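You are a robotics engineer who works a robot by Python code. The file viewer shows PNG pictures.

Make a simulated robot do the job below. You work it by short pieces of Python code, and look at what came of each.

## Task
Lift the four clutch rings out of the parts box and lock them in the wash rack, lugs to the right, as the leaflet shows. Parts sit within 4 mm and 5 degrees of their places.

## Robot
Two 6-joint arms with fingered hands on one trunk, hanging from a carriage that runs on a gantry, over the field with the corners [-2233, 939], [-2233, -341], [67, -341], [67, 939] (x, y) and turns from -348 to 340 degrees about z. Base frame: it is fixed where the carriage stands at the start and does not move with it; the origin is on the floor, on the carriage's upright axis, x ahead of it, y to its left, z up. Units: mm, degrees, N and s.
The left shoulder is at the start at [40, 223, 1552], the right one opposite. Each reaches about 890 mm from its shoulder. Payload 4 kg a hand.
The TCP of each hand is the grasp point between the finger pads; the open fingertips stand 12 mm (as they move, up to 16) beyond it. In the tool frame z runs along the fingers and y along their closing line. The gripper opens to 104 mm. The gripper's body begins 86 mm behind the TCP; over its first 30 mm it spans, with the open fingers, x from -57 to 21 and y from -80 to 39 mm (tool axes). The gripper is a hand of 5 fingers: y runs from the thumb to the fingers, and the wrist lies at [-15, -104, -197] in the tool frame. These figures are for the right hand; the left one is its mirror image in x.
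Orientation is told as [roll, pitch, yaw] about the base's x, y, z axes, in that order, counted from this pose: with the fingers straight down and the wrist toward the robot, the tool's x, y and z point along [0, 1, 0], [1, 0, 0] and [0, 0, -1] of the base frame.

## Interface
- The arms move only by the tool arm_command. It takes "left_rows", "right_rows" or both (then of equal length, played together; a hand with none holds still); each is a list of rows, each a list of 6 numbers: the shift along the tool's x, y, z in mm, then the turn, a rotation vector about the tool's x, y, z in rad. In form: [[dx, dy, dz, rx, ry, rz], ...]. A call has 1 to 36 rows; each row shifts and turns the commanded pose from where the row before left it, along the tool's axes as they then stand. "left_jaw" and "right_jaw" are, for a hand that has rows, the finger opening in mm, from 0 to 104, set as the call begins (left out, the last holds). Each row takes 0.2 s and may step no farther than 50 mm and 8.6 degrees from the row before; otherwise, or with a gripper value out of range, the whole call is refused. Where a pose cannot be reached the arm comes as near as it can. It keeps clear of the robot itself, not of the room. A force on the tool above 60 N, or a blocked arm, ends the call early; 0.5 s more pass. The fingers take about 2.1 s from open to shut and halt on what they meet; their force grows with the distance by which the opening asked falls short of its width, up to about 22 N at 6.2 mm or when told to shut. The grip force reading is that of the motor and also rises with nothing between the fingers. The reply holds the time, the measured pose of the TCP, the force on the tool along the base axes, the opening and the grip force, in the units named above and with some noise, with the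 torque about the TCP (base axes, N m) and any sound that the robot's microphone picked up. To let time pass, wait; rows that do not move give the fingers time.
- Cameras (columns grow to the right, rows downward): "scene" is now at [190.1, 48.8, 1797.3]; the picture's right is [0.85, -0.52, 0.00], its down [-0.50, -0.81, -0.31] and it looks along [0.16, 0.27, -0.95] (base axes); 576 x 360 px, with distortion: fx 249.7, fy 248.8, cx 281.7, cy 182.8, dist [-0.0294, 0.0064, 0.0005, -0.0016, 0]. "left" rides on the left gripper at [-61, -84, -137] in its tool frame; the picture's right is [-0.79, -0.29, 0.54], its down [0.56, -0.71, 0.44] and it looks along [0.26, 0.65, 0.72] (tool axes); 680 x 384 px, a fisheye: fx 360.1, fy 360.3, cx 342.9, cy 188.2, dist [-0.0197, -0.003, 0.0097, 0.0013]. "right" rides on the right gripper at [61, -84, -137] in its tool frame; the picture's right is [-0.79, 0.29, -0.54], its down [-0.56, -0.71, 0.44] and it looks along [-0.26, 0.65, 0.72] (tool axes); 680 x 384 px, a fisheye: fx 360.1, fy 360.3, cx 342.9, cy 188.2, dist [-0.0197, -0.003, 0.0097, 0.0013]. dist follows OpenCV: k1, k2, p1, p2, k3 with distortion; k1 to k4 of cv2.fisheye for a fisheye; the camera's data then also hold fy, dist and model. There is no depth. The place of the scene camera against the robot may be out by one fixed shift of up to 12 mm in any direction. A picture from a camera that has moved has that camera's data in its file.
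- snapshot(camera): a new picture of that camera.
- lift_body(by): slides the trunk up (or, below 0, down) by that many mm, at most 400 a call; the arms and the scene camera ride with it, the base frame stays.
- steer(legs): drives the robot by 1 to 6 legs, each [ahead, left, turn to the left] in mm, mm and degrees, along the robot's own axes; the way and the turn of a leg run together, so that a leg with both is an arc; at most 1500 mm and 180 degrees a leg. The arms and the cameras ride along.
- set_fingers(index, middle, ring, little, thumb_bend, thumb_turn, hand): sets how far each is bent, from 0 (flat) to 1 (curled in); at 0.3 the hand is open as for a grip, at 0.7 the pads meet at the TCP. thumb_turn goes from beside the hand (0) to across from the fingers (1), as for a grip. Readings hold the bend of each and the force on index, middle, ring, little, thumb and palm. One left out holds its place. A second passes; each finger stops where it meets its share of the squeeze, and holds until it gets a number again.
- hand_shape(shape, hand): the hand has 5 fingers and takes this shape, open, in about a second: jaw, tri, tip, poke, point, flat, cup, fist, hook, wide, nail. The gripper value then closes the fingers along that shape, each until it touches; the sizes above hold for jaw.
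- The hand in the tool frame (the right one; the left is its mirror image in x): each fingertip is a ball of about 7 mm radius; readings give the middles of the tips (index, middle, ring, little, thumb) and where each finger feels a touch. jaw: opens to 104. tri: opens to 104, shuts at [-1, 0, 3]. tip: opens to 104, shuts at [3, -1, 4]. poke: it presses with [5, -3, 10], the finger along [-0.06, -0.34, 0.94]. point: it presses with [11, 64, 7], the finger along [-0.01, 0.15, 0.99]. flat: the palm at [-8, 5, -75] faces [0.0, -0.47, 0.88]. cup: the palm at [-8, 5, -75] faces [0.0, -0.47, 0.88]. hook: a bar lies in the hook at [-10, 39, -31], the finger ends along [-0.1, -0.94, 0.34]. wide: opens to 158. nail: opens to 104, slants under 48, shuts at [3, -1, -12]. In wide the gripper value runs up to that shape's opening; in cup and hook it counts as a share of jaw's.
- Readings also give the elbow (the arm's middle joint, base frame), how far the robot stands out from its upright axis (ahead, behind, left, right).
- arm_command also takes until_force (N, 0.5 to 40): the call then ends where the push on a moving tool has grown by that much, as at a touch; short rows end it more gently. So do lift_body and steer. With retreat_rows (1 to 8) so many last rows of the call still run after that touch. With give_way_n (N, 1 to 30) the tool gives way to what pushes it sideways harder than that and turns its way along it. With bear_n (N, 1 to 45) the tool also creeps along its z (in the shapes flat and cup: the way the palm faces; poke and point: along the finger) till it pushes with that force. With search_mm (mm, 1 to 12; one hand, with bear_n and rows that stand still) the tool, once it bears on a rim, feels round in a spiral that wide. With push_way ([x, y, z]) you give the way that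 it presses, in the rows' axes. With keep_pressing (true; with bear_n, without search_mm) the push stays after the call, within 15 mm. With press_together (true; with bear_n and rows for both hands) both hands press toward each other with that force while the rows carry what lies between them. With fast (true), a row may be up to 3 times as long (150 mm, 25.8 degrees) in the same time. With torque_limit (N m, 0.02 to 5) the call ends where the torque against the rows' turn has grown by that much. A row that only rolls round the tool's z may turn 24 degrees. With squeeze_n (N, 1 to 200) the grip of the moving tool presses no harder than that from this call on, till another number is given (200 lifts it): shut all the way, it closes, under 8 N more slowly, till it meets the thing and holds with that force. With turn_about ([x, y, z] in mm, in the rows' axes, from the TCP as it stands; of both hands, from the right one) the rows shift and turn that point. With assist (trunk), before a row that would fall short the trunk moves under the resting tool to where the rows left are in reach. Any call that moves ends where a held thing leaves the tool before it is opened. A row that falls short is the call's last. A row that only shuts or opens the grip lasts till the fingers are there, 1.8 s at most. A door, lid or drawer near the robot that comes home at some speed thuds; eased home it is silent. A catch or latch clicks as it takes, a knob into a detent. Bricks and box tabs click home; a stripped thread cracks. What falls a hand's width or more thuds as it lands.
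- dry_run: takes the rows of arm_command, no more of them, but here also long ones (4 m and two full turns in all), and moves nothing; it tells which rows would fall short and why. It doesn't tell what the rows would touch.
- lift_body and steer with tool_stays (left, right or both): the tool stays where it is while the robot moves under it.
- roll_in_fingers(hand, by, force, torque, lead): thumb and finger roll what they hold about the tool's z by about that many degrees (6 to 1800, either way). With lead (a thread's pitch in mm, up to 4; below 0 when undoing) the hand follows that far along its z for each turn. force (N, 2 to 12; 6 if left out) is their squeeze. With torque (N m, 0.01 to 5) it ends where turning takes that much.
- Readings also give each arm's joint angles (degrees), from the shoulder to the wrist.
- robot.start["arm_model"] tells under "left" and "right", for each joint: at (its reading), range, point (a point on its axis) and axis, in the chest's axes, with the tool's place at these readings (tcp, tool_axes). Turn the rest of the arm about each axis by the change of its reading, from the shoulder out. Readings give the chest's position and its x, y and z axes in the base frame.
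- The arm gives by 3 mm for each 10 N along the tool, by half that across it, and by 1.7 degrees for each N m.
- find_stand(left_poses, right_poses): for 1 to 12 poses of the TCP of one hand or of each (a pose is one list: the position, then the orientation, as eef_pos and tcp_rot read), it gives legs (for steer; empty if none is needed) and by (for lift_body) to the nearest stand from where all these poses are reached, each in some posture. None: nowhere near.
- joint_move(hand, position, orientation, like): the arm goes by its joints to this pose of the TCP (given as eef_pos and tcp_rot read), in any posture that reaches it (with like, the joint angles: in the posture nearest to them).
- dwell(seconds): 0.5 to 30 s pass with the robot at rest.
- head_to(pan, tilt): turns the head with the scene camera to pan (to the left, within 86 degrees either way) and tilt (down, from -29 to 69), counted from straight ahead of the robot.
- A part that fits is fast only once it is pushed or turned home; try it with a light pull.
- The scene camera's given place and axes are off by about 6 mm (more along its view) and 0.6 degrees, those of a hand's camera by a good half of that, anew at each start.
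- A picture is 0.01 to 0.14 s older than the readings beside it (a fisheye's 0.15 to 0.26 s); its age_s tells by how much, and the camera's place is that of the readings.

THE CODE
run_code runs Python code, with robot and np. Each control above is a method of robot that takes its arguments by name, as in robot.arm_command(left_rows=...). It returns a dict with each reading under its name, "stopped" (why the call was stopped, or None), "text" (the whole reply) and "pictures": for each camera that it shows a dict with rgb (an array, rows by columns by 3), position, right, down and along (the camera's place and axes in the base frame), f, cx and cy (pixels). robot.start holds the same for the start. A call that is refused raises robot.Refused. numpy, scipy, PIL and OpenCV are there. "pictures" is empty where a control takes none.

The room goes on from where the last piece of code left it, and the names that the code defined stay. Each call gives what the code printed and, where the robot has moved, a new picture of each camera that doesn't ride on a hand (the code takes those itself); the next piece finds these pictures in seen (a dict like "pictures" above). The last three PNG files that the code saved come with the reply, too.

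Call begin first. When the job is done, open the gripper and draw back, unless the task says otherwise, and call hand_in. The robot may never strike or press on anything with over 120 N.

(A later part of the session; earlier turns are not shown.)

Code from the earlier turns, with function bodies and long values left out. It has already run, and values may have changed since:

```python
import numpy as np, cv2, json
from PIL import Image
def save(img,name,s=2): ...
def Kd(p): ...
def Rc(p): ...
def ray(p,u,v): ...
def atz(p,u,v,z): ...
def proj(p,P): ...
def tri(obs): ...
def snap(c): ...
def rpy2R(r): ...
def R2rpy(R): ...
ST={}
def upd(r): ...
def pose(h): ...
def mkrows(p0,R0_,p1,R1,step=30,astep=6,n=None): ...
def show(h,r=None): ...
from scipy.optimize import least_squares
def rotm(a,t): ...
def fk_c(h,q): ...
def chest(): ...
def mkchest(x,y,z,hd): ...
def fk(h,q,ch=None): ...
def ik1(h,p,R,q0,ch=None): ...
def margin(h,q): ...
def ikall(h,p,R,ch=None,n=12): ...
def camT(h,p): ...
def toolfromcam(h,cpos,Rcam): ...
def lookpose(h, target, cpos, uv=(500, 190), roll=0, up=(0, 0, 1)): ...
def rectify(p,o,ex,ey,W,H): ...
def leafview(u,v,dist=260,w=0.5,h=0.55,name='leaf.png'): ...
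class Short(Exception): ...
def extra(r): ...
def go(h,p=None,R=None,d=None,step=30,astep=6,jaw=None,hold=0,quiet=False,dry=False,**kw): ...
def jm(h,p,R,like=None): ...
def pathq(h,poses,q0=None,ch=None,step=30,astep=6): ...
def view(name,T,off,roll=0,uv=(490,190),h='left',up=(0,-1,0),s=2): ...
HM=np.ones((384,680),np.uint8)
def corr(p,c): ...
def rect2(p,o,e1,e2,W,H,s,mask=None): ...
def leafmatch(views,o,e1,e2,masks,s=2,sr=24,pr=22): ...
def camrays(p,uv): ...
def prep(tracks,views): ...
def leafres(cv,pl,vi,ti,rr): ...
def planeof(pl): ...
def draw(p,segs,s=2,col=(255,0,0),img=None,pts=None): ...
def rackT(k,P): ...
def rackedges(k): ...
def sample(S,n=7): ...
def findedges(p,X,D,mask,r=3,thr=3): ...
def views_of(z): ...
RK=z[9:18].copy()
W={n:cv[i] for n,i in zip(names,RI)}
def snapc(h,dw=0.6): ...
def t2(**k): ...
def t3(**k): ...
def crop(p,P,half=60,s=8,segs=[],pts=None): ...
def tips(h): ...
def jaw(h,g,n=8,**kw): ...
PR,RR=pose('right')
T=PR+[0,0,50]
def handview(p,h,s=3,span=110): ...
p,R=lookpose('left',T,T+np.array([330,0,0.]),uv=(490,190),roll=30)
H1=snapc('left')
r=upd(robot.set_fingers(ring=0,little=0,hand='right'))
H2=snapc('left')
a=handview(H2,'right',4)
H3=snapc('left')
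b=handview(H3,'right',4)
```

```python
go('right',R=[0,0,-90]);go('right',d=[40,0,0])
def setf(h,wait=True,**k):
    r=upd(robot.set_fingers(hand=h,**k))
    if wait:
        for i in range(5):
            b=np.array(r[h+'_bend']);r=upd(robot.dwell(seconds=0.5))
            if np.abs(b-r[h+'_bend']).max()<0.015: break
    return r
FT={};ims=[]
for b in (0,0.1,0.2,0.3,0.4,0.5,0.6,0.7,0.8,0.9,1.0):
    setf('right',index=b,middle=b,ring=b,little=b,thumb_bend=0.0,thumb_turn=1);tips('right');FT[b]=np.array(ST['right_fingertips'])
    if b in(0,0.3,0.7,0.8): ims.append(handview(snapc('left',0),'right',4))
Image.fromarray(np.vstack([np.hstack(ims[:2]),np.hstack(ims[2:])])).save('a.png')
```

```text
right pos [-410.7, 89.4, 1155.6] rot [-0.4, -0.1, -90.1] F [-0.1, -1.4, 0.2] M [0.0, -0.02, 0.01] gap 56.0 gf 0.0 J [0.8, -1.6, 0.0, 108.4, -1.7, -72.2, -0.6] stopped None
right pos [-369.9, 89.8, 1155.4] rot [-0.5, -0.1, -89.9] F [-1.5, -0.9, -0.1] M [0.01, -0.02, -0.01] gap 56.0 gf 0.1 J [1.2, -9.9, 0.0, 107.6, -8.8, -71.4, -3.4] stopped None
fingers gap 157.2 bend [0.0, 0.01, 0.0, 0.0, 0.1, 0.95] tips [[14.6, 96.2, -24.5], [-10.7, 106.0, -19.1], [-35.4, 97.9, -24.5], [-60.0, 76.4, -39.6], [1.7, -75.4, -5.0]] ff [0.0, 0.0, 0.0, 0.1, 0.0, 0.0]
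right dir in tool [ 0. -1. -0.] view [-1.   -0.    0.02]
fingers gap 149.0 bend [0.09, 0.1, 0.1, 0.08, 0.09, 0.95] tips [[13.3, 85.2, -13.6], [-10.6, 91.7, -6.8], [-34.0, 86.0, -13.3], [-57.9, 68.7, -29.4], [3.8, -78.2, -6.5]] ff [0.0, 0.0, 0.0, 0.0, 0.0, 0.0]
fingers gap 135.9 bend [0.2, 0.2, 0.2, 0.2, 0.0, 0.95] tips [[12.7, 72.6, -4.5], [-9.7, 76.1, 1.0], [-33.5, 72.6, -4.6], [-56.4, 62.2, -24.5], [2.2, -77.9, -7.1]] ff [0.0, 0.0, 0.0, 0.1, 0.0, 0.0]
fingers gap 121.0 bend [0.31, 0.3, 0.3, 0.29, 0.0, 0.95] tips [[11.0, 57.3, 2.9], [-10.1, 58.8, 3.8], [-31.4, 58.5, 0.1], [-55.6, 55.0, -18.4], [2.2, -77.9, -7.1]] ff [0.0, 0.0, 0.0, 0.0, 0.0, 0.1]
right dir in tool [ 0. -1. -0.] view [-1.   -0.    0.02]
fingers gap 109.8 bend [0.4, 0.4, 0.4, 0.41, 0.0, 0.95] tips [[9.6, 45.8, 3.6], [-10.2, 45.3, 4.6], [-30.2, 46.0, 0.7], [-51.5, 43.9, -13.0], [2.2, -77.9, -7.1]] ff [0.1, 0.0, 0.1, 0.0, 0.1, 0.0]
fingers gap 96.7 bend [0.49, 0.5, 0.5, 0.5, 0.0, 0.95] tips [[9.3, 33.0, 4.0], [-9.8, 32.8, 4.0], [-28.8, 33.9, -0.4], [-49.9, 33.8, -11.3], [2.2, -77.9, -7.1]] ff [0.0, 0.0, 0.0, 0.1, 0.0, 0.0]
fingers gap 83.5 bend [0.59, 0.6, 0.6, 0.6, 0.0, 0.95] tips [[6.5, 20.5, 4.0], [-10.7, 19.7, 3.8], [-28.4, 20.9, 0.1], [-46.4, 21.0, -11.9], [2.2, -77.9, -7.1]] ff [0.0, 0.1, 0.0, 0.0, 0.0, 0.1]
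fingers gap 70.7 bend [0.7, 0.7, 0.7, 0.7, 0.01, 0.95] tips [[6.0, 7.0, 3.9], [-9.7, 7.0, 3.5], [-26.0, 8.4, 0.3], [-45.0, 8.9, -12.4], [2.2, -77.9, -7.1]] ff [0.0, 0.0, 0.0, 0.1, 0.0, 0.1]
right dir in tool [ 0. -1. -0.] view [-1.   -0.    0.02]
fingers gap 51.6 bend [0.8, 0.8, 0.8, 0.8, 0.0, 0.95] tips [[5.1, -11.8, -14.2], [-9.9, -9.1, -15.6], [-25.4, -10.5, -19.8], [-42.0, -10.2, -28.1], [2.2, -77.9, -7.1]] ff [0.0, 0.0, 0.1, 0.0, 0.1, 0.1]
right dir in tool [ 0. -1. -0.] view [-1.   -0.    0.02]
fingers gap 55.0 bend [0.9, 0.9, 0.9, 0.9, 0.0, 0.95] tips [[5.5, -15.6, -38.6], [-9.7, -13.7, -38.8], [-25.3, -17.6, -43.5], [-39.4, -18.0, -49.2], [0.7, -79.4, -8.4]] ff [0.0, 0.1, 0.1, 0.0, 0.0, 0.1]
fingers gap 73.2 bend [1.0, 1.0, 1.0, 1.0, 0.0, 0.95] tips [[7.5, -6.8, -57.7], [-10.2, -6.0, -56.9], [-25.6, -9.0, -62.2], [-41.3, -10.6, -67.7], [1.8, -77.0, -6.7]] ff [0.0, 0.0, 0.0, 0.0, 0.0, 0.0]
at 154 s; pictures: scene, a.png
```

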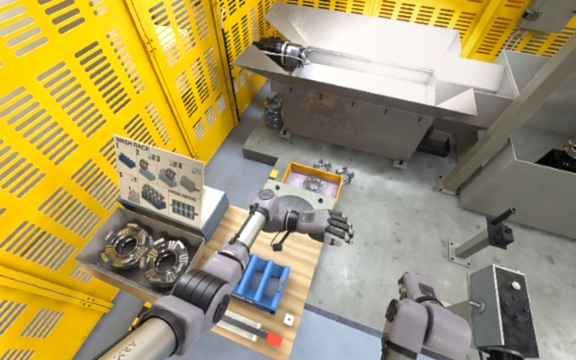

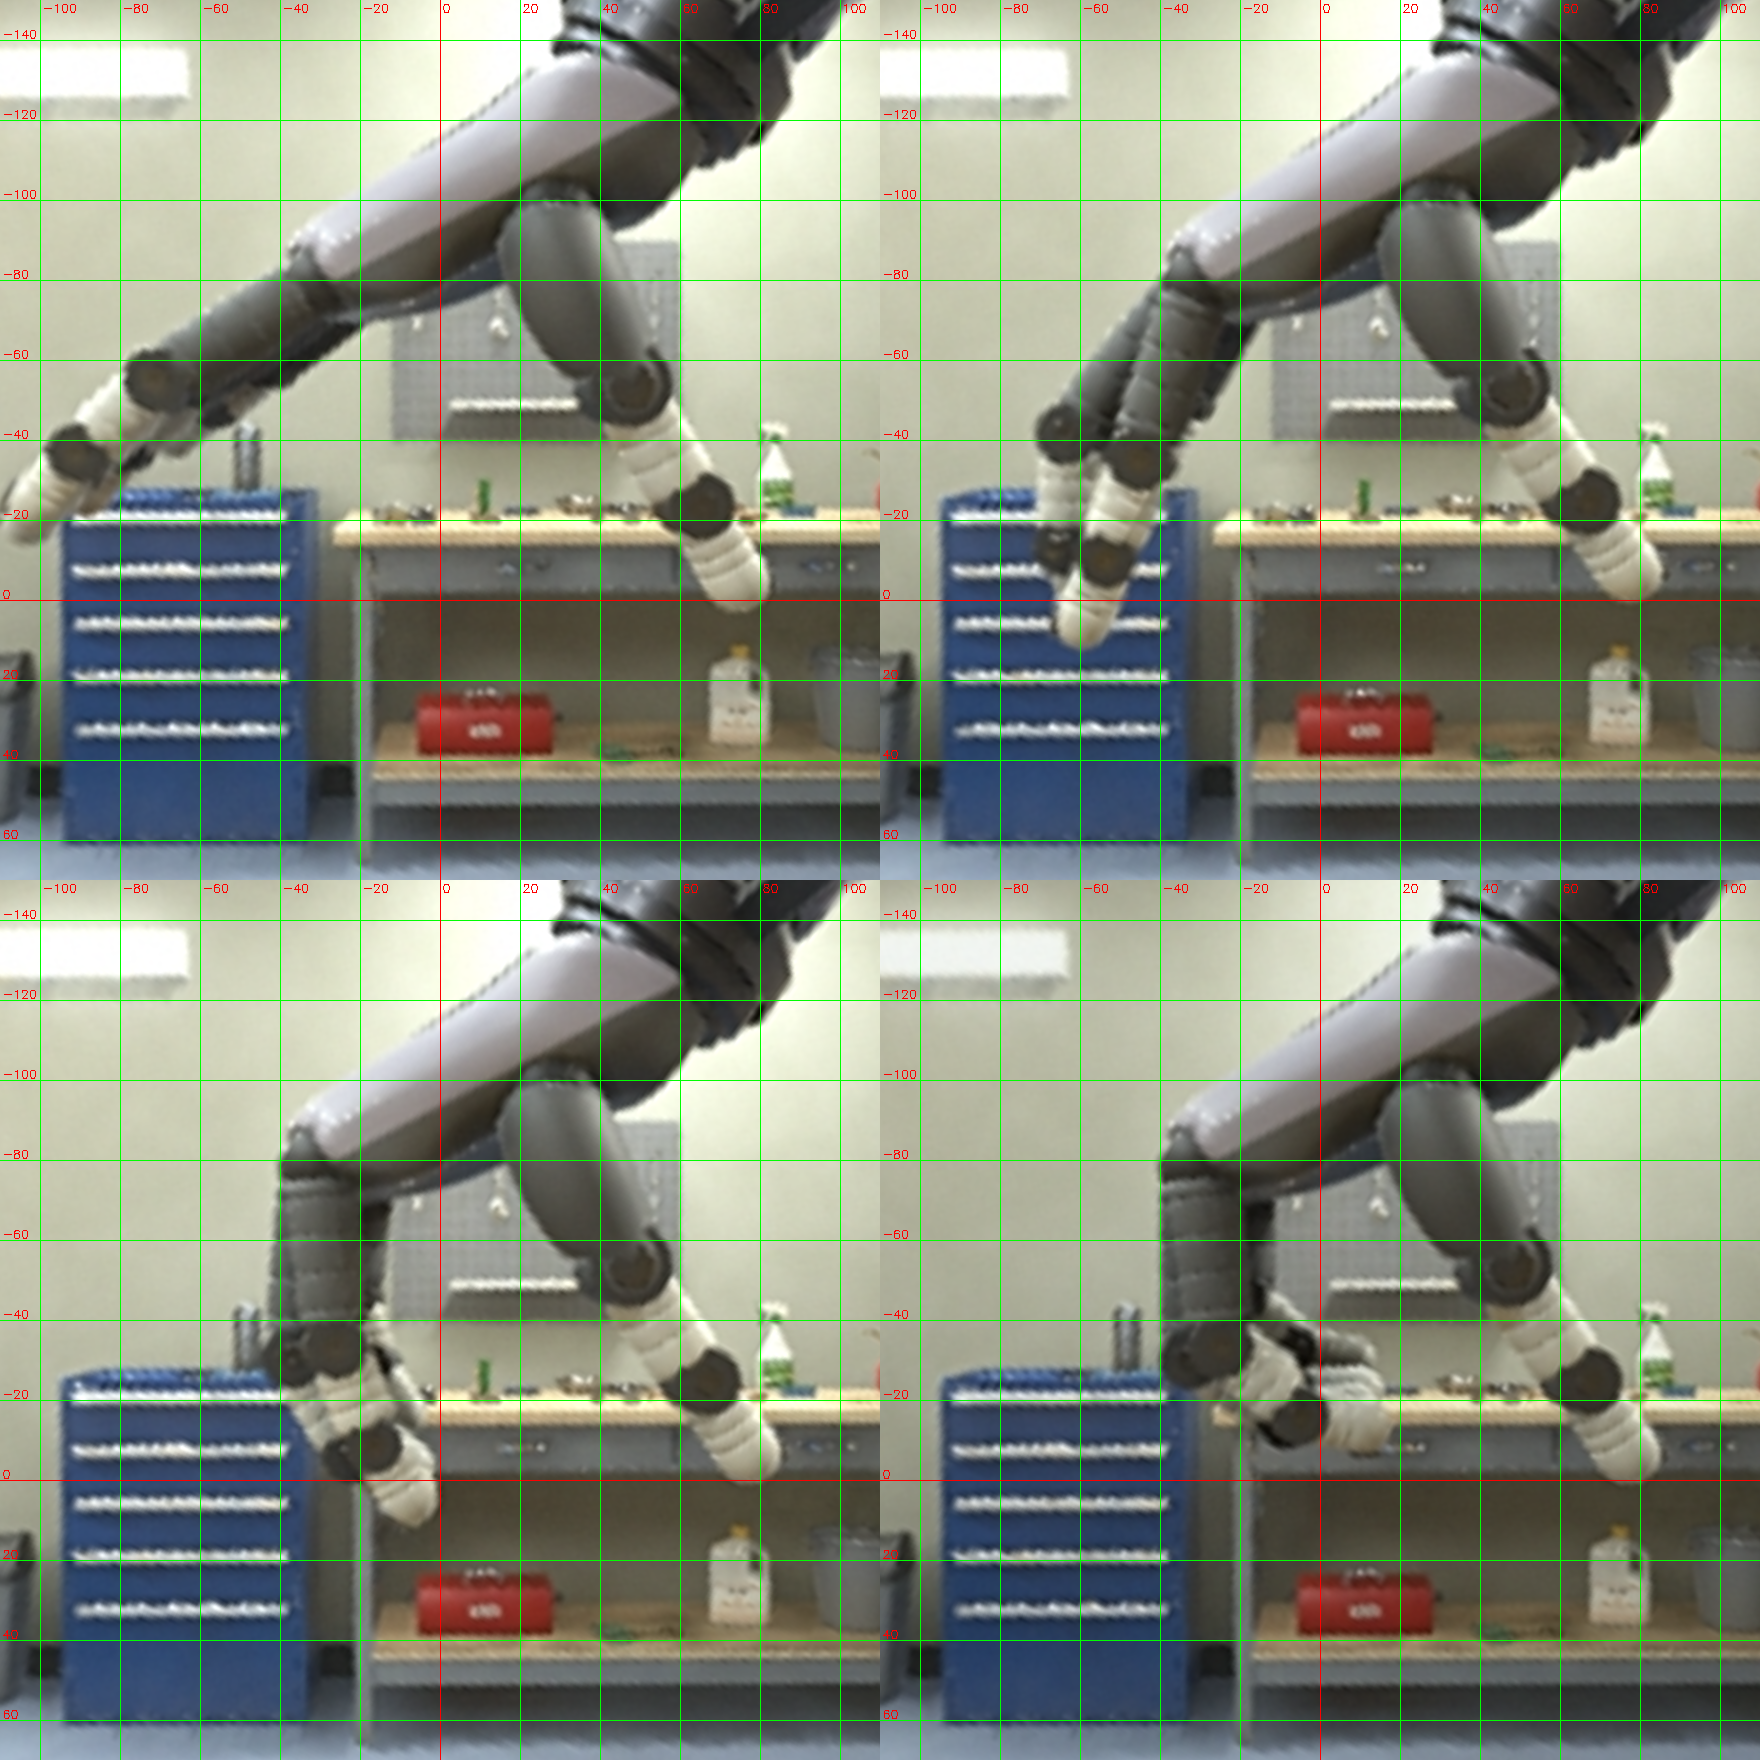

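```python
setf('right',index=0.7,middle=0.7,ring=0,little=0,thumb_bend=0.3,thumb_turn=1);setf('right',ring=0,little=0);tips('right')
HA=snapc('left',0);a=handview(HA,'right',4);PA=pose('right')
go('right',d=[-30,0,0]);go('right',R=[0,0,-10]);
HB=snapc('left');b=handview(HB,'right',4);PB=pose('right')
go('right',p=[-400,60,1180],R=[0,-50,-10])
HC=snapc('left');PC=pose('right');tips('right')
save(crop(HC,PC[0]+PC[1]@[0,0,-40],half=110,s=4),'b.png',1)
Image.fromarray(np.hstack([a,b])).save('a.png')
```

```text
fingers gap 52.0 bend [0.7, 0.7, 0.0, 0.0, 0.33, 0.97] tips [[5.7, 7.6, 3.8], [-9.9, 6.6, 4.2], [-35.0, 96.3, -23.8], [-59.4, 75.1, -35.8], [-0.3, -60.2, 1.3]] ff [0.1, 0.1, 0.0, 0.0, 0.0, 0.1]
right dir in tool [ 0. -1. -0.] view [-1.   -0.    0.02]
right pos [-400.9, 89.0, 1155.5] rot [-0.4, 0.0, -90.0] F [-0.5, 0.4, 0.4] M [-0.02, 0.04, -0.01] gap 52.0 gf 0.0 J [1.0, -3.6, 0.0, 108.3, -3.3, -72.3, -1.4] stopped None
right pos [-401.0, 88.7, 1155.8] rot [0.3, -0.2, -10.2] F [0.3, 0.4, -0.5] M [0.01, 0.01, 0.0] gap 52.0 gf 0.1 J [16.7, 14.2, 0.0, 93.1, 51.5, -99.4, -69.4] stopped None
right dir in tool [ 0.98 -0.18  0.  ] view [-0.18 -0.98  0.01]
right pos [-400.4, 61.5, 1181.2] rot [-0.2, -49.9, -9.8] F [0.1, -0.6, -0.3] M [0.0, 0.02, -0.01] gap 52.3 gf 0.0 J [27.8, 25.8, 0.0, 50.4, 108.9, -95.8, -99.0] stopped None
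fingers gap 52.3 bend [0.7, 0.7, 0.0, 0.0, 0.34, 0.97] tips [[5.7, 7.6, 3.8], [-9.9, 6.6, 4.2], [-35.0, 96.3, -23.8], [-59.4, 75.1, -35.8], [-0.3, -60.2, 1.3]] ff [0.0, 0.0, 0.0, 0.0, 0.0, 0.0]
at 169 s; pictures: scene, b.png, a.png
```

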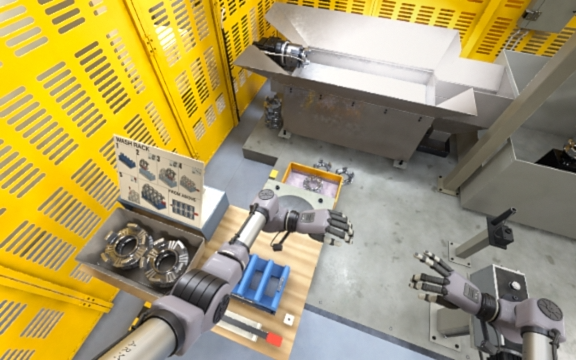

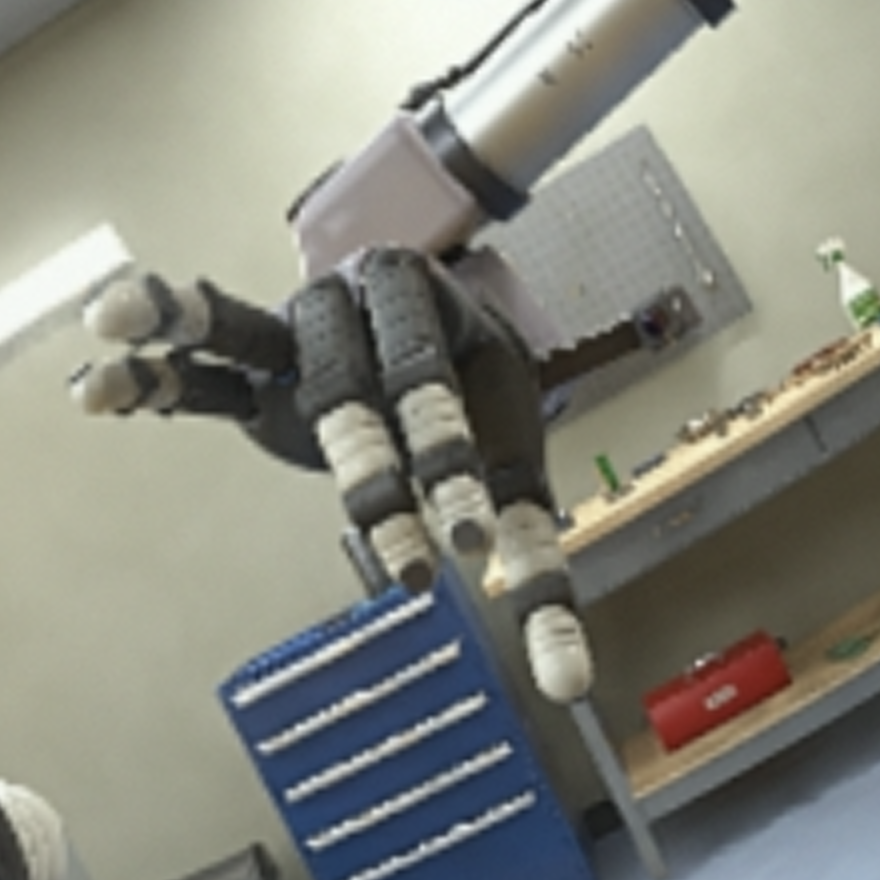

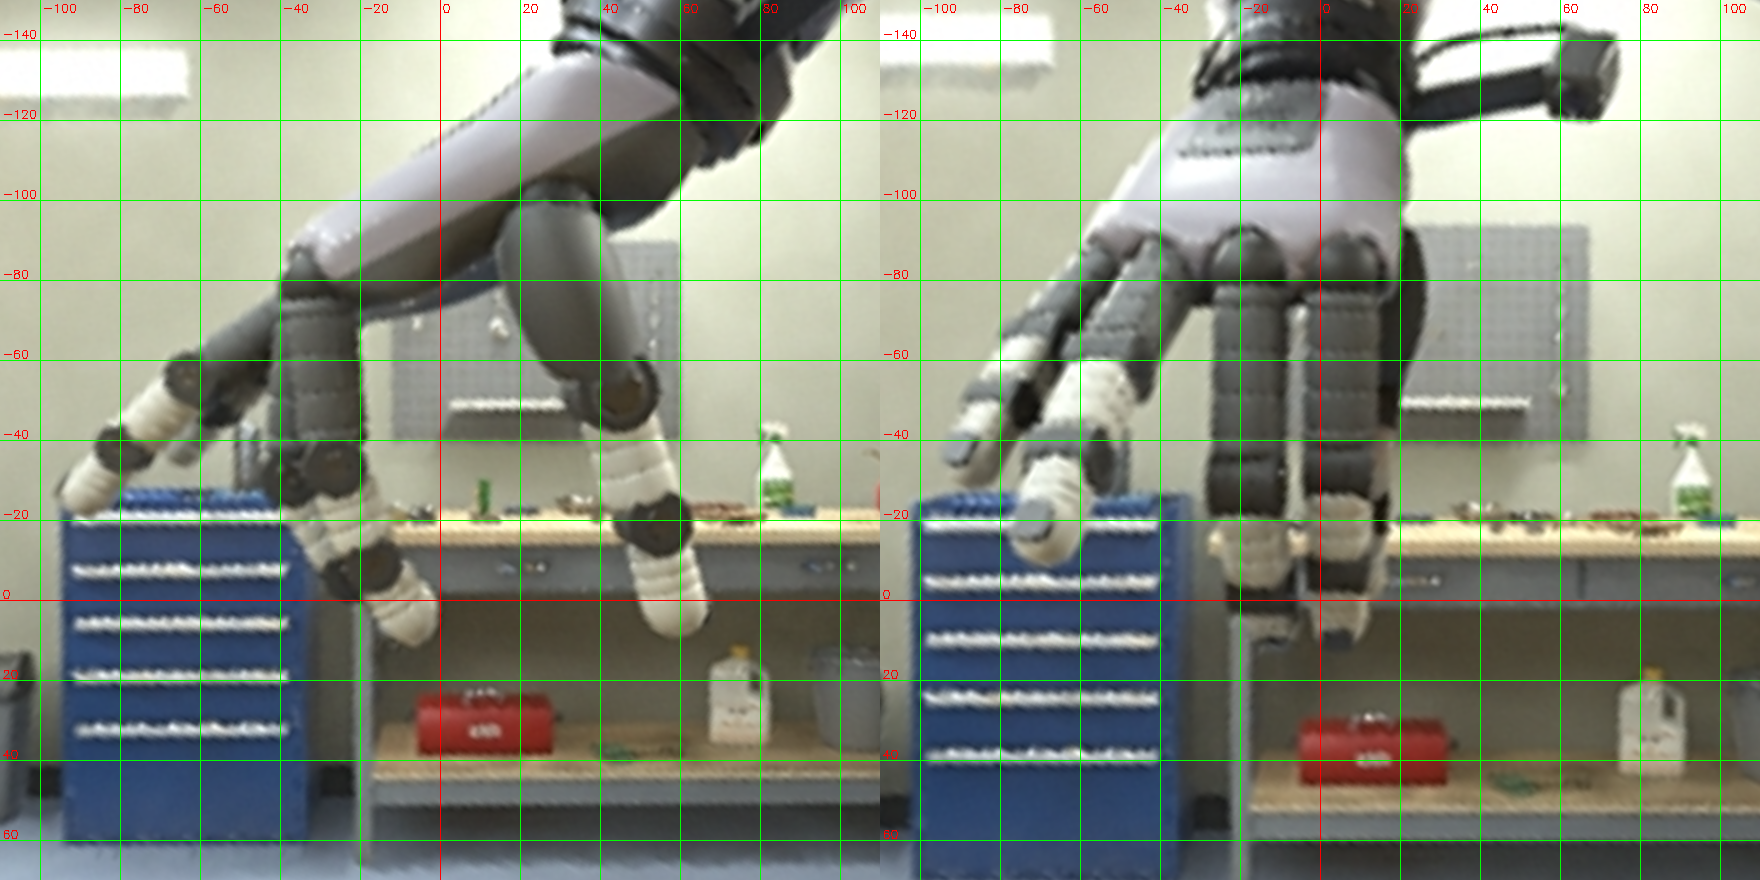

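```python
BT=[0,.3,.5,.6,.7,.8,.9,1.]
JT={0:dict(M=(10.5,30,-78),P=[(69,-55),(43,-34),(45,-33),(38,-33),(28,-33),(26,-32),(23,-33),(21,-34)],D=[(87,-37),(52,-10),(43,-7),(32,-7),(16,-8),(4,-15),(-3,-29),(-4,-42)]),
    1:dict(M=(-10,33,-78),P=[(73,-54),(66,-42),(55,-34),(46,-32),(36,-30),(32,-30),(28,-31),(26,-31)],D=[(95,-34),(68,-12),(49,-6),(36,-6),(22,-5),(7,-14),(-1,-28),(-3,-40)]),
    2:dict(M=(-29,27,-82),P=[(69,-57),(52,-41),(44,-37),(38,-36),(32,-35),(28,-35),(25,-36),(24,-36)],D=[(87,-37),(57,-14),(41,-11),(31,-11),(20,-11),(5,-20),(-3,-33),(-3,-45)]),
    3:dict(M=(-46,17,-86),P=[(52,-63),(39,-50),(30,-46),(25,-45),(21,-45),(18,-45),(16,-45),(15,-45)],D=[(67,-48),(49,-31),(33,-24),(24,-24),(15,-25),(3,-32),(-5,-41),(-6,-52)])}
bs=sorted(FT)
def itp(b,xs,ys): ys=np.array(ys,float);return np.array([np.interp(b,xs,ys[:,k]) for k in range(ys.shape[1])])
def tipof(i,b):
    if i<4: return itp(b,bs,[FT[k][i] for k in bs])
    return itp(b,[0,.3,.5,.7],[(2,-78,-7),(0,-59.6,2.2),(0,-33.5,2.7),(0,-8,3)])
def caps(a,b,r0,r1,n=6):
    t=np.linspace(0,1,n)[:,None];return np.c_[np.array(a)*(1-t)+np.array(b)*t,r0*(1-t)+r1*t]
def handmodel(b,h='right'):
    S={}
    for i,nm in enumerate(('index','middle','ring','little')):
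        j=JT[i];T=tipof(i,b[i]);M=np.array(j['M'],float)
        P=np.r_[M[0]+(T[0]-M[0])*.45,itp(b[i],BT,j['P'])];D=np.r_[M[0]+(T[0]-M[0])*.85,itp(b[i],BT,j['D'])]
        k=1 if i<3 else .92
        S[nm]=np.r_[caps(M,P,9.5*k,8.5*k,8),caps(P,D,8.5*k,8*k,5),caps(D,T,8*k,7,4)]
    T=tipof(4,b[4]);tb=[0,.3,.48,.59,.7]
    M=np.r_[9,itp(b[4],tb,[(-47,-52),(-45,-51),(-44,-50),(-40,-50),(-35,-49)])];I=np.r_[3,itp(b[4],tb,[(-65,-25),(-55,-18),(-43,-15),(-33,-15),(-20,-13)])]
    S['thumb']=np.r_[caps((11,-26,-92),(11,-32,-72),12,13,4),caps((11,-32,-72),M,13,9.5,5),caps(M,I,9.5,8.5,6),caps(I,T,8.5,7.5,4)]
    S['palm']=np.concatenate([caps((x,y0,z0),(x1,-50,-113),11,17,8) for x,y0,z0,x1 in((10,20,-82,4),(-8,22,-81,-8),(-26,16,-81,-18),(-44,8,-83,-27))])
    S['wrist']=np.r_[caps((-15,-58,-135),(-15,-104,-197),33,45,6),caps((15,-75,-130),(61,-90,-142),8,15,5)]
    if h=='left':
        for k in S: S[k]=S[k]*[-1,1,1,1]
    return S
def drawhand(p,tool,S,s=4,img=None):
    im=draw(p,[],s=s) if img is None else img
    A=np.concatenate(list(S.values()));X=A[:,:3]@tool[1].T+tool[0];u=(proj(p,X)+.5)*s-.5;d=np.linalg.norm(X-p['position'],axis=1)
    m=np.zeros(im.shape[:2],np.uint8)
    for uu,dd,r in zip(u,d,A[:,3]): cv2.circle(m,(int(uu[0]),int(uu[1])),int(360*s*r/dd),1,-1)
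    cs,_=cv2.findContours(m,cv2.RETR_LIST,cv2.CHAIN_APPROX_NONE);cv2.drawContours(im,cs,-1,(255,0,0),1);return im
S=handmodel([.7,.7,0,0,.3]);ims=[]
for p,t in((HA,PA),(HB,PB),(HC,PC)):
    im=drawhand(p,t,S);u=proj(p,t[0]+t[1]@[0,0,-55])[0]*4;ims.append(im[int(u[1])-450:int(u[1])+450,int(u[0])-450:int(u[0])+450])
Image.fromarray(np.hstack(ims[:2])).save('a.png');Image.fromarray(ims[2]).save('b.png')
```

```text
at 169 s; pictures: a.png, b.png
```

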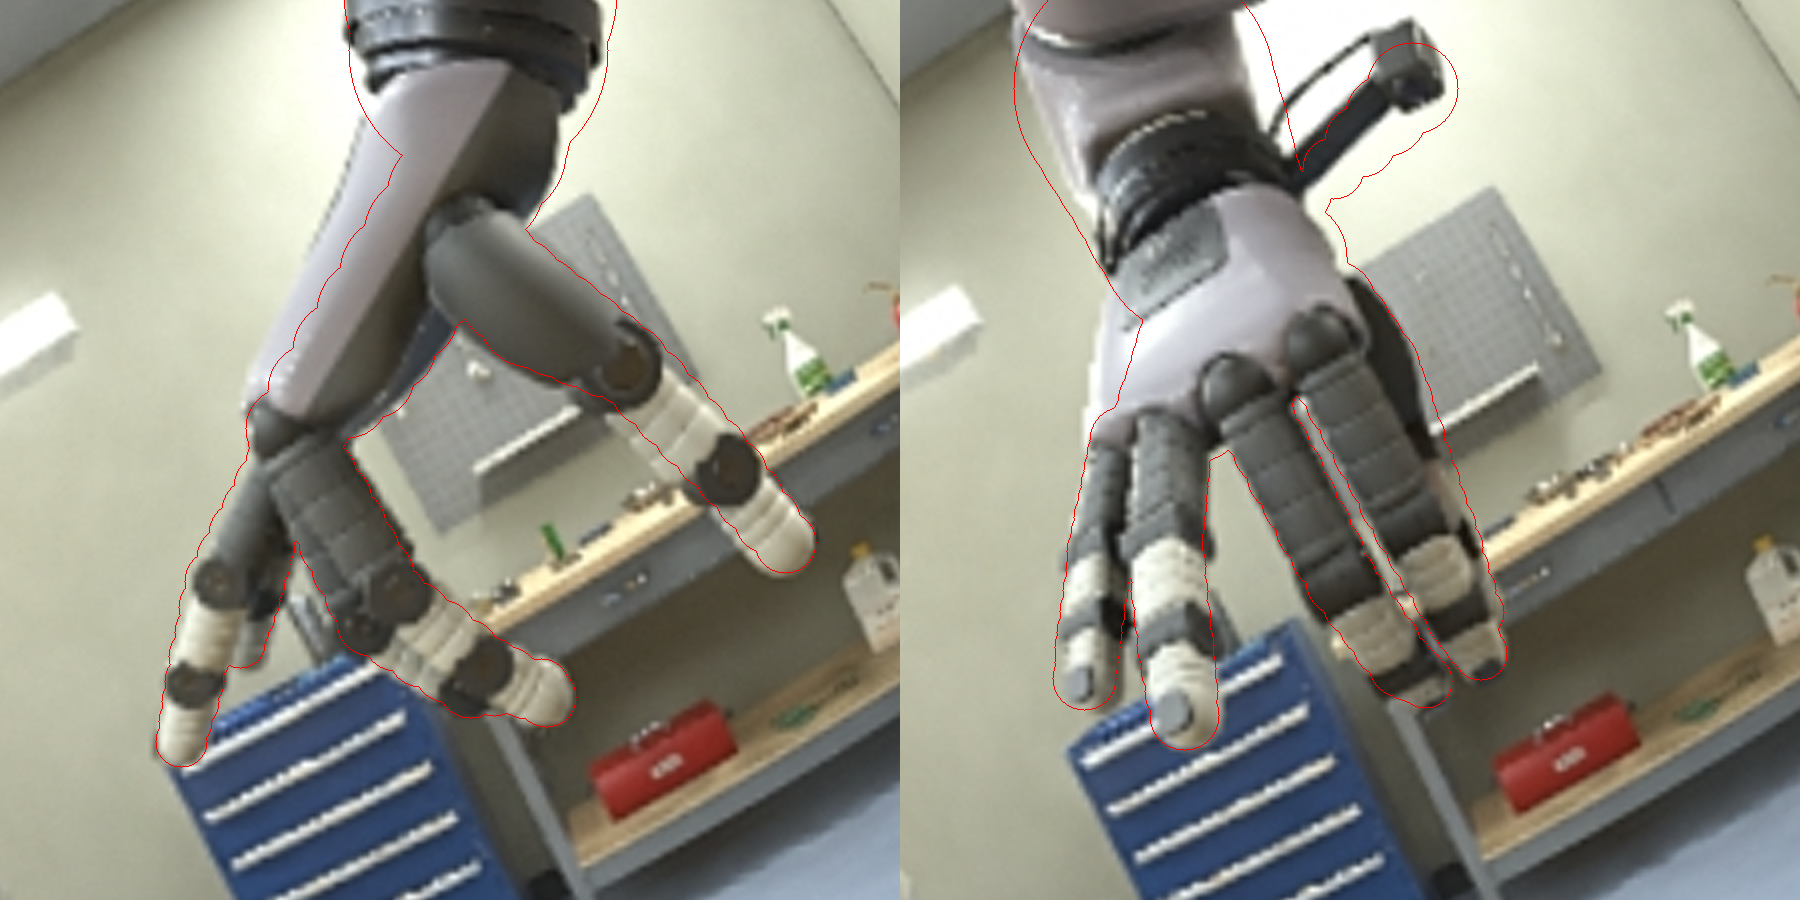

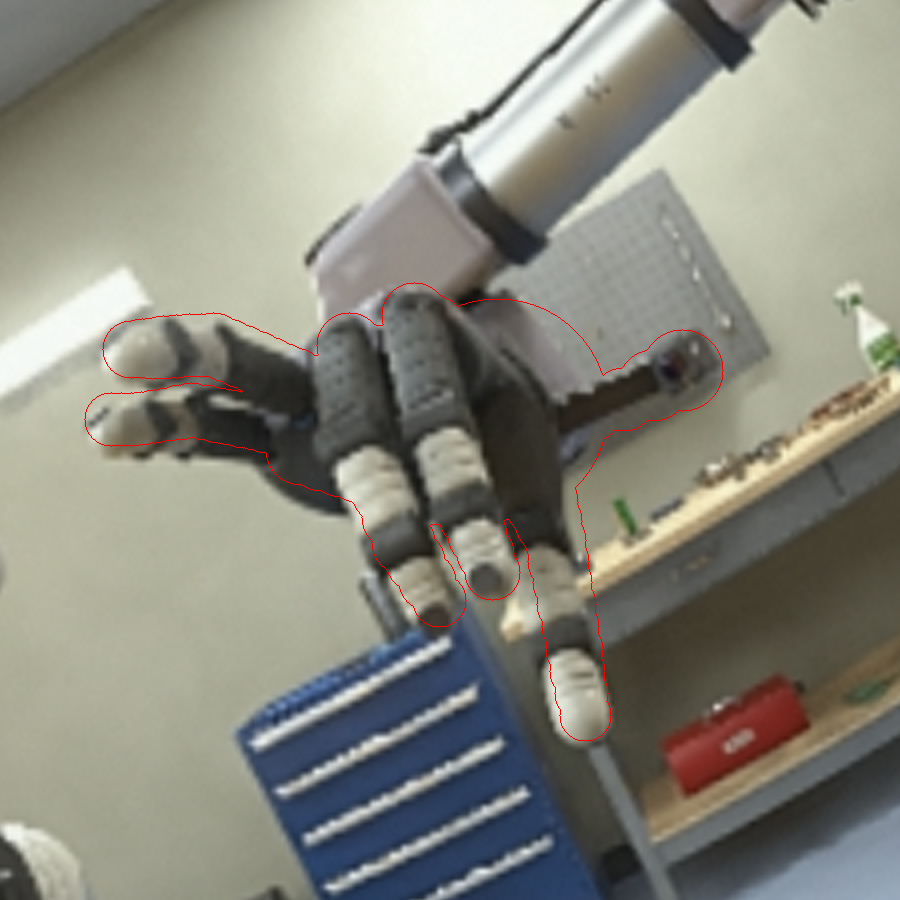

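```python
def sdbox(P,lo,hi):
    d=np.maximum(np.array(lo)-P,P-np.array(hi));return np.linalg.norm(np.maximum(d,0),axis=1)+np.minimum(d.max(1),0)
def sdpoly(Q,poly):
    poly=np.array(poly,float);a=poly;b=np.roll(poly,-1,0);e=b-a;w=Q[:,None]-a[None]
    t=np.clip((w*e).sum(2)/(e*e).sum(1),0,1);d=np.linalg.norm(w-t[...,None]*e,axis=2).min(1)
    cr=e[None,:,0]*w[...,1]-e[None,:,1]*w[...,0];ins=(cr>=0).all(1)|(cr<=0).all(1);return np.where(ins,-d,d)
def extr(d,e): return np.hypot(np.maximum(d,0),np.maximum(e,0))+np.minimum(np.maximum(d,e),0)
def racksd(P,floor=True):
    L=(P-[RK[0],RK[1],0])@rotm([0,0,1],np.radians(RK[2]))
    xi=L[:,0]-np.clip(np.round(L[:,0]/RK[3]),-2,2)*RK[3]
    d=extr(sdpoly(np.c_[xi,L[:,2]],[(-11,700),(11,700),(11,879),(6,887),(-6,887),(-11,879)]),np.abs(L[:,1])-80)
    d=np.minimum(d,extr(sdpoly(np.c_[np.abs(L[:,1]),L[:,2]],[(40,700),(80,700),(80,859),(40,819)]),np.abs(L[:,0])-140))
    d=np.minimum(d,sdbox(np.c_[np.abs(L[:,0]),L[:,1:]],(134.2,-26,880),(142.5,26,922.5)))
    if floor: d=np.minimum(d,sdbox(L,(-153,-98,700),(153,98,806)));d=np.minimum(d,P[:,2]-800)
    return d
def clear(S,p,R,sd=racksd,detail=False):
    out={k:(sd(v[:,:3]@R.T+p)-v[:,3]).min() for k,v in S.items()}
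    return {k:round(float(v),1) for k,v in out.items()} if detail else min(out.values())
def pinchpose(F,T,fi,bf,roll,h='right'):
    f=tipof(fi,bf);D=np.linalg.norm(F-T)
    bts=np.linspace(0,.7,71);ds=np.array([np.linalg.norm(tipof(4,b)-f) for b in (0,.1,.2,.3,.4,.5,.6,.7)])
    bt=np.interp(-D,-ds,np.arange(8)*.1);t=tipof(4,bt)
    if h=='left': f=f*[-1,1,1];t=t*[-1,1,1]
    def fr(a,zz):
        a=a/np.linalg.norm(a);x=np.cross(a,zz);x/=np.linalg.norm(x);return np.stack([x,a,np.cross(x,a)],1)
    R=fr(F-T,[0,0,-1.])@rotm([0,1,0],np.radians(roll))@fr(f-t,[0,0,1.]).T
    return F-R@f,R,bt
from scipy.optimize import minimize
nofl=lambda P:racksd(P,False)
def evalp(x,fi,zf,zt,D,other,det=False):
    xf,yf,xt,bf,roll=x
    yf=max(yf,80)
    F=np.array([xf,yf,zf]);T=np.array([xt,yf+np.sqrt(D*D-(xt-xf)**2),zt]);bf=min(bf,.8)
    p,R,bt=pinchpose(F,T,fi,bf,roll)
    b=[0,0,0,0,bt];b[fi]=bf
    if other is not None: b[1-fi]=bf if other=='same' else other
    S=handmodel(b)
    if det: return F.round(1),T.round(1),np.round(b,2),R2rpy(R).round(1),clear(S,p,R,nofl,True)
    A=np.concatenate(list(S.values()));c=nofl(A[:,:3]@R.T+p)-A[:,3]
    return np.log(np.exp(-c*1.5).sum())/1.5
for fi,other in((1,'same'),(0,0.),(0,'same')):
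  for zf,zt,D in((818,814,66),(823,814,66),(829,814,64),(823,815,34)):
    best=None
    for roll in(-10,10):
        s=minimize(evalp,[196 if fi else 200,87,200,.68,roll],args=(fi,zf,zt,D,other),method='Nelder-Mead',options=dict(maxfev=350,initial_simplex=np.array([196 if fi else 200,87,200,.68,roll])+np.r_[np.zeros((1,5)),np.diag([4,4,4,.04,5])]))
        if best is None or s.fun<best.fun: best=s
    print(fi,other,zf,zt,D,*evalp(best.x,fi,zf,zt,D,other,True))
```

```text
1 same 818 814 66 [193.3  89.5 818. ] [199.3 155.2 814. ] [0.7  0.7  0.   0.   0.31] [ -6.7  -3.6 -86.7] {'index': -1.1, 'middle': -4.3, 'ring': -3.5, 'little': -2.9, 'thumb': -4.4, 'palm': 1.5, 'wrist': 16.9}
1 same 823 814 66 [198.5  86.4 823. ] [204.4 152.1 814. ] [0.7  0.7  0.   0.   0.31] [ -0.9  -8.8 -86.7] {'index': 0.9, 'middle': -1.4, 'ring': -0.2, 'little': 0.5, 'thumb': -1.3, 'palm': 5.7, 'wrist': 26.4}
1 same 829 814 64 [198.   84.1 829. ] [207.2 147.4 814. ] [0.7  0.7  0.   0.   0.31] [  3.8 -15.  -89.7] {'index': 4.8, 'middle': 3.0, 'ring': 3.8, 'little': 10.0, 'thumb': 2.7, 'palm': 12.8, 'wrist': 25.6}
1 same 823 815 34 [190.7  89.4 823. ] [195.  123.1 815. ] [0.7  0.7  0.   0.   0.55] [ -6.3 -13.2 -80.6] {'index': 2.9, 'middle': 2.1, 'ring': 1.5, 'little': 2.1, 'thumb': 5.9, 'palm': 6.4, 'wrist': 23.4}
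0 0.0 818 814 66 [203.1  86.7 818. ] [188.7 151.1 814. ] [0.7 0.  0.  0.  0.3] [ -8.7  -5.6 -82.3] {'index': -0.6, 'middle': 15.3, 'ring': 0.4, 'little': 0.6, 'thumb': -0.4, 'palm': 4.8, 'wrist': 22.2}
0 0.0 823 814 66 [208.   85.5 823. ] [190.6 149.2 814. ] [0.7 0.  0.  0.  0.3] [ -2.4  -9.5 -79.8] {'index': 1.2, 'middle': 17.9, 'ring': 3.1, 'little': 2.2, 'thumb': 1.6, 'palm': 9.9, 'wrist': 30.1}
0 0.0 829 814 64 [211.3  84.  829. ] [194.6 145.8 814. ] [0.7 0.  0.  0.  0.3] [  3.4 -14.  -80.2] {'index': 4.1, 'middle': 18.3, 'ring': 6.8, 'little': 6.0, 'thumb': 4.5, 'palm': 13.2, 'wrist': 26.3}
0 0.0 823 815 34 [205.3  89.1 823. ] [193.6 121.1 815. ] [0.7  0.   0.   0.   0.55] [ -6.5 -16.4 -79.9] {'index': 4.4, 'middle': 19.9, 'ring': 4.0, 'little': 5.2, 'thumb': 4.6, 'palm': 7.9, 'wrist': 19.6}
0 same 818 814 66 [201.9  88.9 818. ] [186.6 153.2 814. ] [0.7  0.7  0.   0.   0.31] [-12.8  -6.1 -81.4] {'index': -1.7, 'middle': -2.5, 'ring': 4.3, 'little': 0.1, 'thumb': -2.4, 'palm': 0.1, 'wrist': 18.5}
0 same 823 814 66 [204.5  86.4 823. ] [189.2 150.6 814. ] [0.7 0.7 0.  0.  0.3] [-10.  -10.1 -81.4] {'index': 0.7, 'middle': 0.0, 'ring': 7.1, 'little': 4.5, 'thumb': 0.1, 'palm': 1.9, 'wrist': 24.8}
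0 same 829 814 64 [208.   84.2 829. ] [195.1 146.9 814. ] [0.7  0.7  0.   0.   0.31] [ -5.  -15.2 -83.6] {'index': 4.1, 'middle': 3.5, 'ring': 9.5, 'little': 9.8, 'thumb': 3.2, 'palm': 6.3, 'wrist': 28.5}
0 same 823 815 34 [207.2  90.9 823. ] [195.7 122.9 815. ] [0.7  0.7  0.   0.   0.55] [ -5.5 -16.3 -80.1] {'index': 3.5, 'middle': 3.2, 'ring': 3.2, 'little': 3.6, 'thumb': 6.7, 'palm': 7.3, 'wrist': 19.8}
at 169 s; pictures: none, as the robot has not moved
```

```python
go('right',[-450,110,1180],[0,0,-90])
go('left',[120,130,1130],[0,10,-85])
def view(name,T,off,roll=0,uv=(490,190),h='left',up=(0,-1,0),s=2,sv=True):
    T=np.array(T,float)
    p,R=lookpose(h,T,T+np.array(off,float),uv=uv,roll=roll,up=up)
    qs,w,j=pathq(h,[(p,R)])
    if w>1 or j>30: print('no path',p.round(),R2rpy(R).round(),qs[-1].round(),w,j);return
    go(h,p,R)
    W[name]=snapc(h,0.8)
    if sv: save(W[name]['rgb'],name+'.png',s)
    return W[name]
S=handmodel([.58]*5,'left')
for off in([0,0,290],[0,120,270],[0,-70,290]):
    p,R=lookpose('left',np.array([200,115,816.]),np.array([205,115,816.])+off,uv=(490,190),roll=10,up=(0,-1,0));print(p.round(),clear(S,p,R))
view('p1',[200,115,816],[5,0,290],roll=10,sv=False)
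view('p2',[200,115,816],[5,130,270],roll=10,sv=False)
view('p3',[200,115,816],[5,-70,290],roll=10,sv=False)
def cyl(c,a,r,n=25):
    a=np.array(a,float);a/=np.linalg.norm(a);u=np.cross(a,[0,0,1.] if abs(a[2])<.9 else [1.,0,0]);u/=np.linalg.norm(u);v=np.cross(a,u);t=np.linspace(0,2*np.pi,n)[:,None]
    return np.array(c)+r*(np.cos(t)*u+np.sin(t)*v)
def pinsegs(c,a,rh=10,lh=20,rs=4,ls=32):
    a=np.array(a,float);a/=np.linalg.norm(a);c=np.array(c,float)
    return [cyl(c,a,rh),cyl(c+a*lh,a,rh),cyl(c+a*(lh+ls),a,rs)]
PC0=np.array([191.3,94.2,816]);PAx=np.array([.375,.927,0])
Image.fromarray(np.hstack([crop(W[n],[200,115,816],half=50,s=6,segs=pinsegs(PC0,PAx)+list(rackedges(RK))) for n in('p1','p2','p3') if n in W])).save('a.png')
```

```text
right pos [-448.7, 110.0, 1179.8] rot [0.4, -0.1, -89.9] F [-0.3, -0.2, 0.4] M [0.04, 0.04, 0.0] gap 52.3 gf 0.0 J [-2.2, 8.1, 0.0, 115.5, 6.8, -75.9, 3.4] stopped None
left pos [120.7, 130.6, 1130.8] rot [-0.1, 10.3, -84.8] F [-0.1, 1.1, 0.1] M [-0.03, 0.03, -0.01] gap 29.2 gf 0.1 J [-0.4, -2.0, 0.0, 107.6, -4.2, -80.5, 4.5] stopped None
[273. 138. 948.] 25.575549163188377
[273. 193. 932.] 32.06488619383155
[273. 104. 958.] 28.12810990779994
left pos [273.4, 136.7, 950.4] rot [4.0, 29.0, -64.4] F [0.4, -0.6, 0.7] M [-0.03, 0.0, 0.02] gap 29.2 gf 0.1 J [19.6, 13.8, 0.0, 45.6, 8.1, -59.6, 15.8] stopped None
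left pos [273.0, 196.6, 932.5] rot [-7.1, 5.2, -66.8] F [0.3, -0.5, 0.1] M [-0.03, 0.01, 0.01] gap 29.2 gf 0.0 J [-8.7, 16.6, 0.0, 71.4, 11.3, -31.6, 25.0] stopped None
no path [273. 104. 958.] [ 12.  41. -60.] [ 41.  11.   0.  11.   1. -57.  14.] 23.257163704391814 28.630194324275653
at 182 s; pictures: scene, a.png
```

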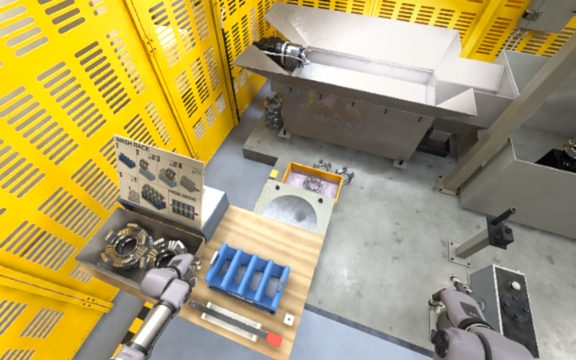

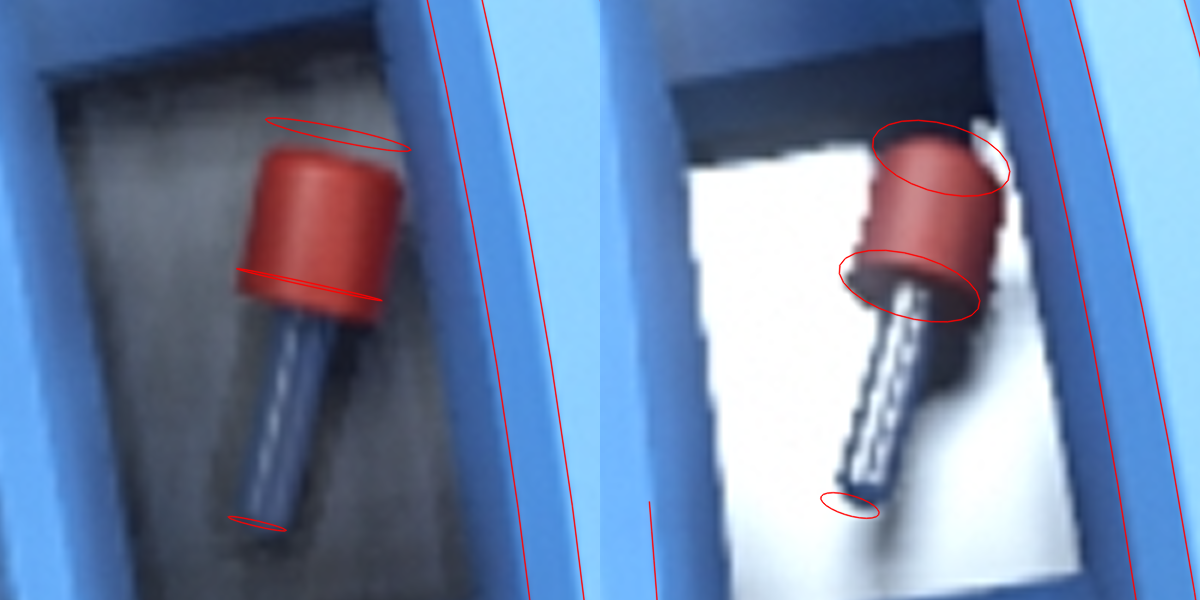

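```python
def regview(p,mask=None,rs=(3,2,1.5),verbose=True):
    mask=HM if mask is None else mask
    X,D=sample(rackedges(RK),9);c=np.zeros(6)
    for r_ in rs:
        u,n,ok=findedges(corr(p,c),X,D,mask,r=r_)
        def f(c):
            o_=(((proj(corr(p,c),X)-u)*n).sum(1))[ok];o_=np.sign(o_)*np.sqrt(np.log1p((o_/.6)**2))*.6
            return np.r_[o_,c/[.8,.8,.8,.0015,.0015,.0015]*.5]
        c=least_squares(f,c,x_scale='jac').x
    if verbose: print('reg',c[:3].round(1),np.degrees(c[3:]).round(2),ok.sum())
    return corr(p,c)
for n in('p1','p2'): W[n+'r']=regview(W[n])
def redmask(p):
    a=p['rgb'].astype(float);return np.clip((a[...,0]-np.maximum(a[...,1],a[...,2]))/np.maximum(a[...,0],30),0,1)
def fitpin(views,c,a,free=None,rh=None):
    # fit a cylinder's silhouette to the red outline
    obs=[]
    for p in views:
        u=proj(p,np.array(c)+10*np.array(a))[0];m=cv2.resize(redmask(p).astype(np.float32),None,fx=4,fy=4,interpolation=cv2.INTER_CUBIC)
        cs,_=cv2.findContours((m>0.25).astype(np.uint8),cv2.RETR_EXTERNAL,cv2.CHAIN_APPROX_NONE)
        cs=[(k[:,0]+.5)/4-.5 for k in cs if len(k)>40];k=min(cs,key=lambda k:np.linalg.norm(k.mean(0)-u));obs.append(k[::4])
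    return obs
def sil(p,c,a,rh,lh):
    return cv2.convexHull(proj(p,np.r_[cyl(c,a,rh,37),cyl(c+a*lh,a,rh,37)]).astype(np.float32))[:,0]
vs=[W['p1r'],W['p2r'],W['r1']];obs=fitpin(vs,PC0,PAx)
def f(x):
    a=np.array([np.sin(x[3]),np.cos(x[3]),0]);return np.concatenate([sdpoly(o_,sil(p,x[:3],a,x[4],x[5])) for p,o_ in zip(vs,obs)])
s=least_squares(f,[191.3,96,816,.38,10,20],diff_step=1e-4,x_scale=[1,1,1,.05,1,1]);print(s.x,np.degrees(s.x[3]),np.std(s.fun))
PC0=s.x[:3];PAx=np.array([np.sin(s.x[3]),np.cos(s.x[3]),0])
Image.fromarray(np.hstack([crop(p,[200,115,816],half=50,s=6,segs=pinsegs(PC0,PAx,s.x[4],s.x[5],4,30)+list(rackedges(RK))) for p in vs])).save('a.png')
```

```text
reg [ 0.1 -1.   0. ] [0.09 0.09 0.04] 196
reg [-0.5  0.4 -0.2] [-0.03  0.04 -0.  ] 206
[191.64  97.37 821.06   0.38   8.68  17.51] 21.834432935275 1.534741301765478
at 182 s; pictures: a.png
```

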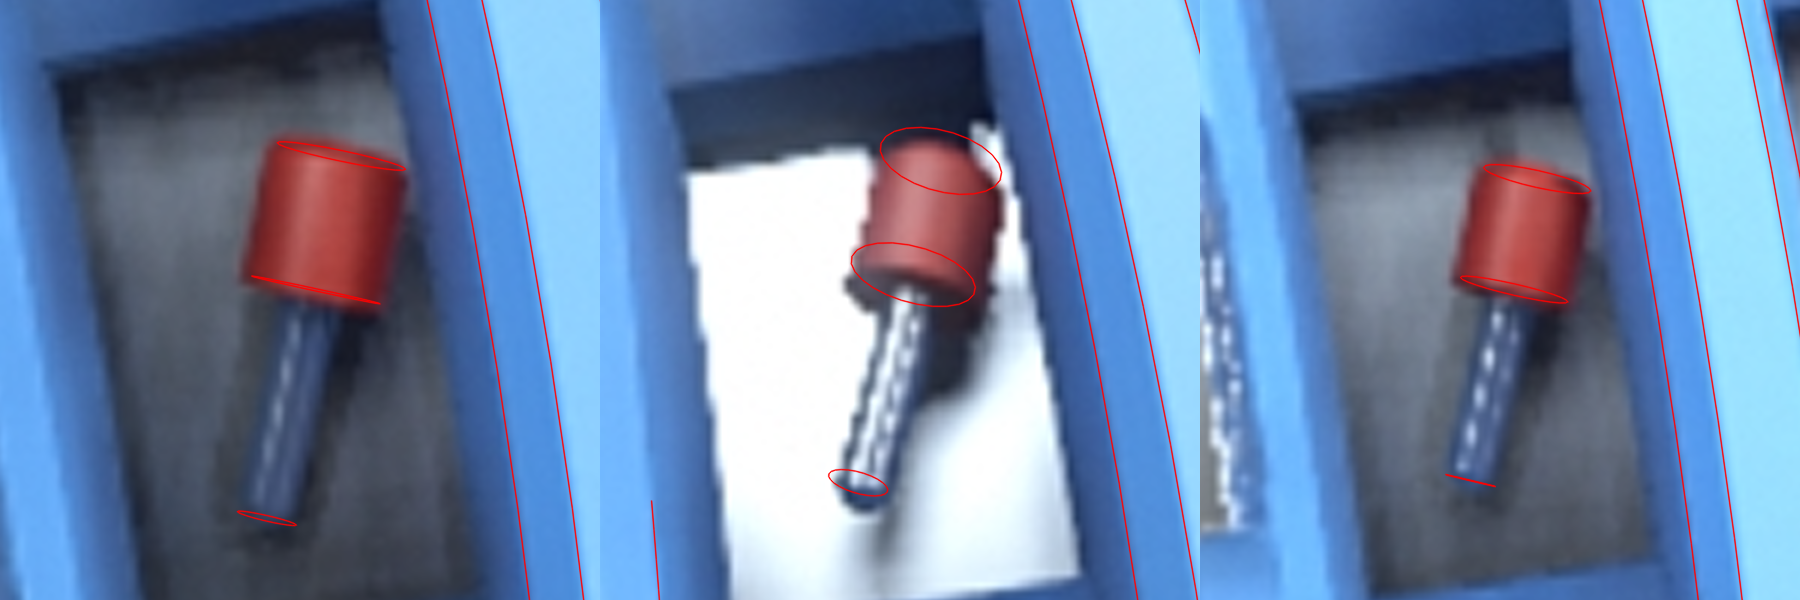

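```python
def cpx(p,P,half,s,x,y):
    u=proj(p,P)[0];x0=int((u[0]-half)*s);y0=int((u[1]-half)*s);return p,(x0+x+.5)/s-.5,(y0+y+.5)/s-.5
Pc=[200,115,816]
print('shoulder',tri([cpx(vs[0],Pc,50,6,309,306),cpx(vs[1],Pc,50,6,311,287),cpx(vs[2],Pc,50,6,309,297)]))
print('tip',tri([cpx(vs[0],Pc,50,6,266,528),cpx(vs[1],Pc,50,6,258,497),cpx(vs[2],Pc,50,6,270,490)]))
vs2=[vs[0],vs[2]];obs=fitpin(vs2,PC0,PAx)
def f(x):
    a=np.array([np.sin(x[2]),np.cos(x[2]),0]);return np.concatenate([sdpoly(o_,sil(p,np.r_[x[:2],815.5],a,x[3],x[4])) for p,o_ in zip(vs2,obs)])
s=least_squares(f,[191.3,96,.38,10,20],diff_step=1e-4,x_scale=[1,1,.05,1,1]);print(s.x,np.degrees(s.x[2]),np.std(s.fun))
PC0=np.r_[s.x[:2],815.5];PAx=np.array([np.sin(s.x[2]),np.cos(s.x[2]),0])
Image.fromarray(np.hstack([crop(p,[200,115,816],half=50,s=6,segs=pinsegs(PC0,PAx,s.x[3],s.x[4],3.7,30)+list(rackedges(RK))) for p in vs])).save('a.png')
```

```text
shoulder (array([199. , 115.2, 820.9]), [[0.3, -0.6], [-0.5, -0.1], [0.1, 0.5]])
tip (array([209.6, 142.9, 819.7]), [[0.0, 0.0], [-0.0, -0.0], [-0.0, -0.0]])
[191.58  96.11   0.38   9.49  19.47] 21.79219179284629 0.5200050864835299
at 182 s; pictures: a.png
```

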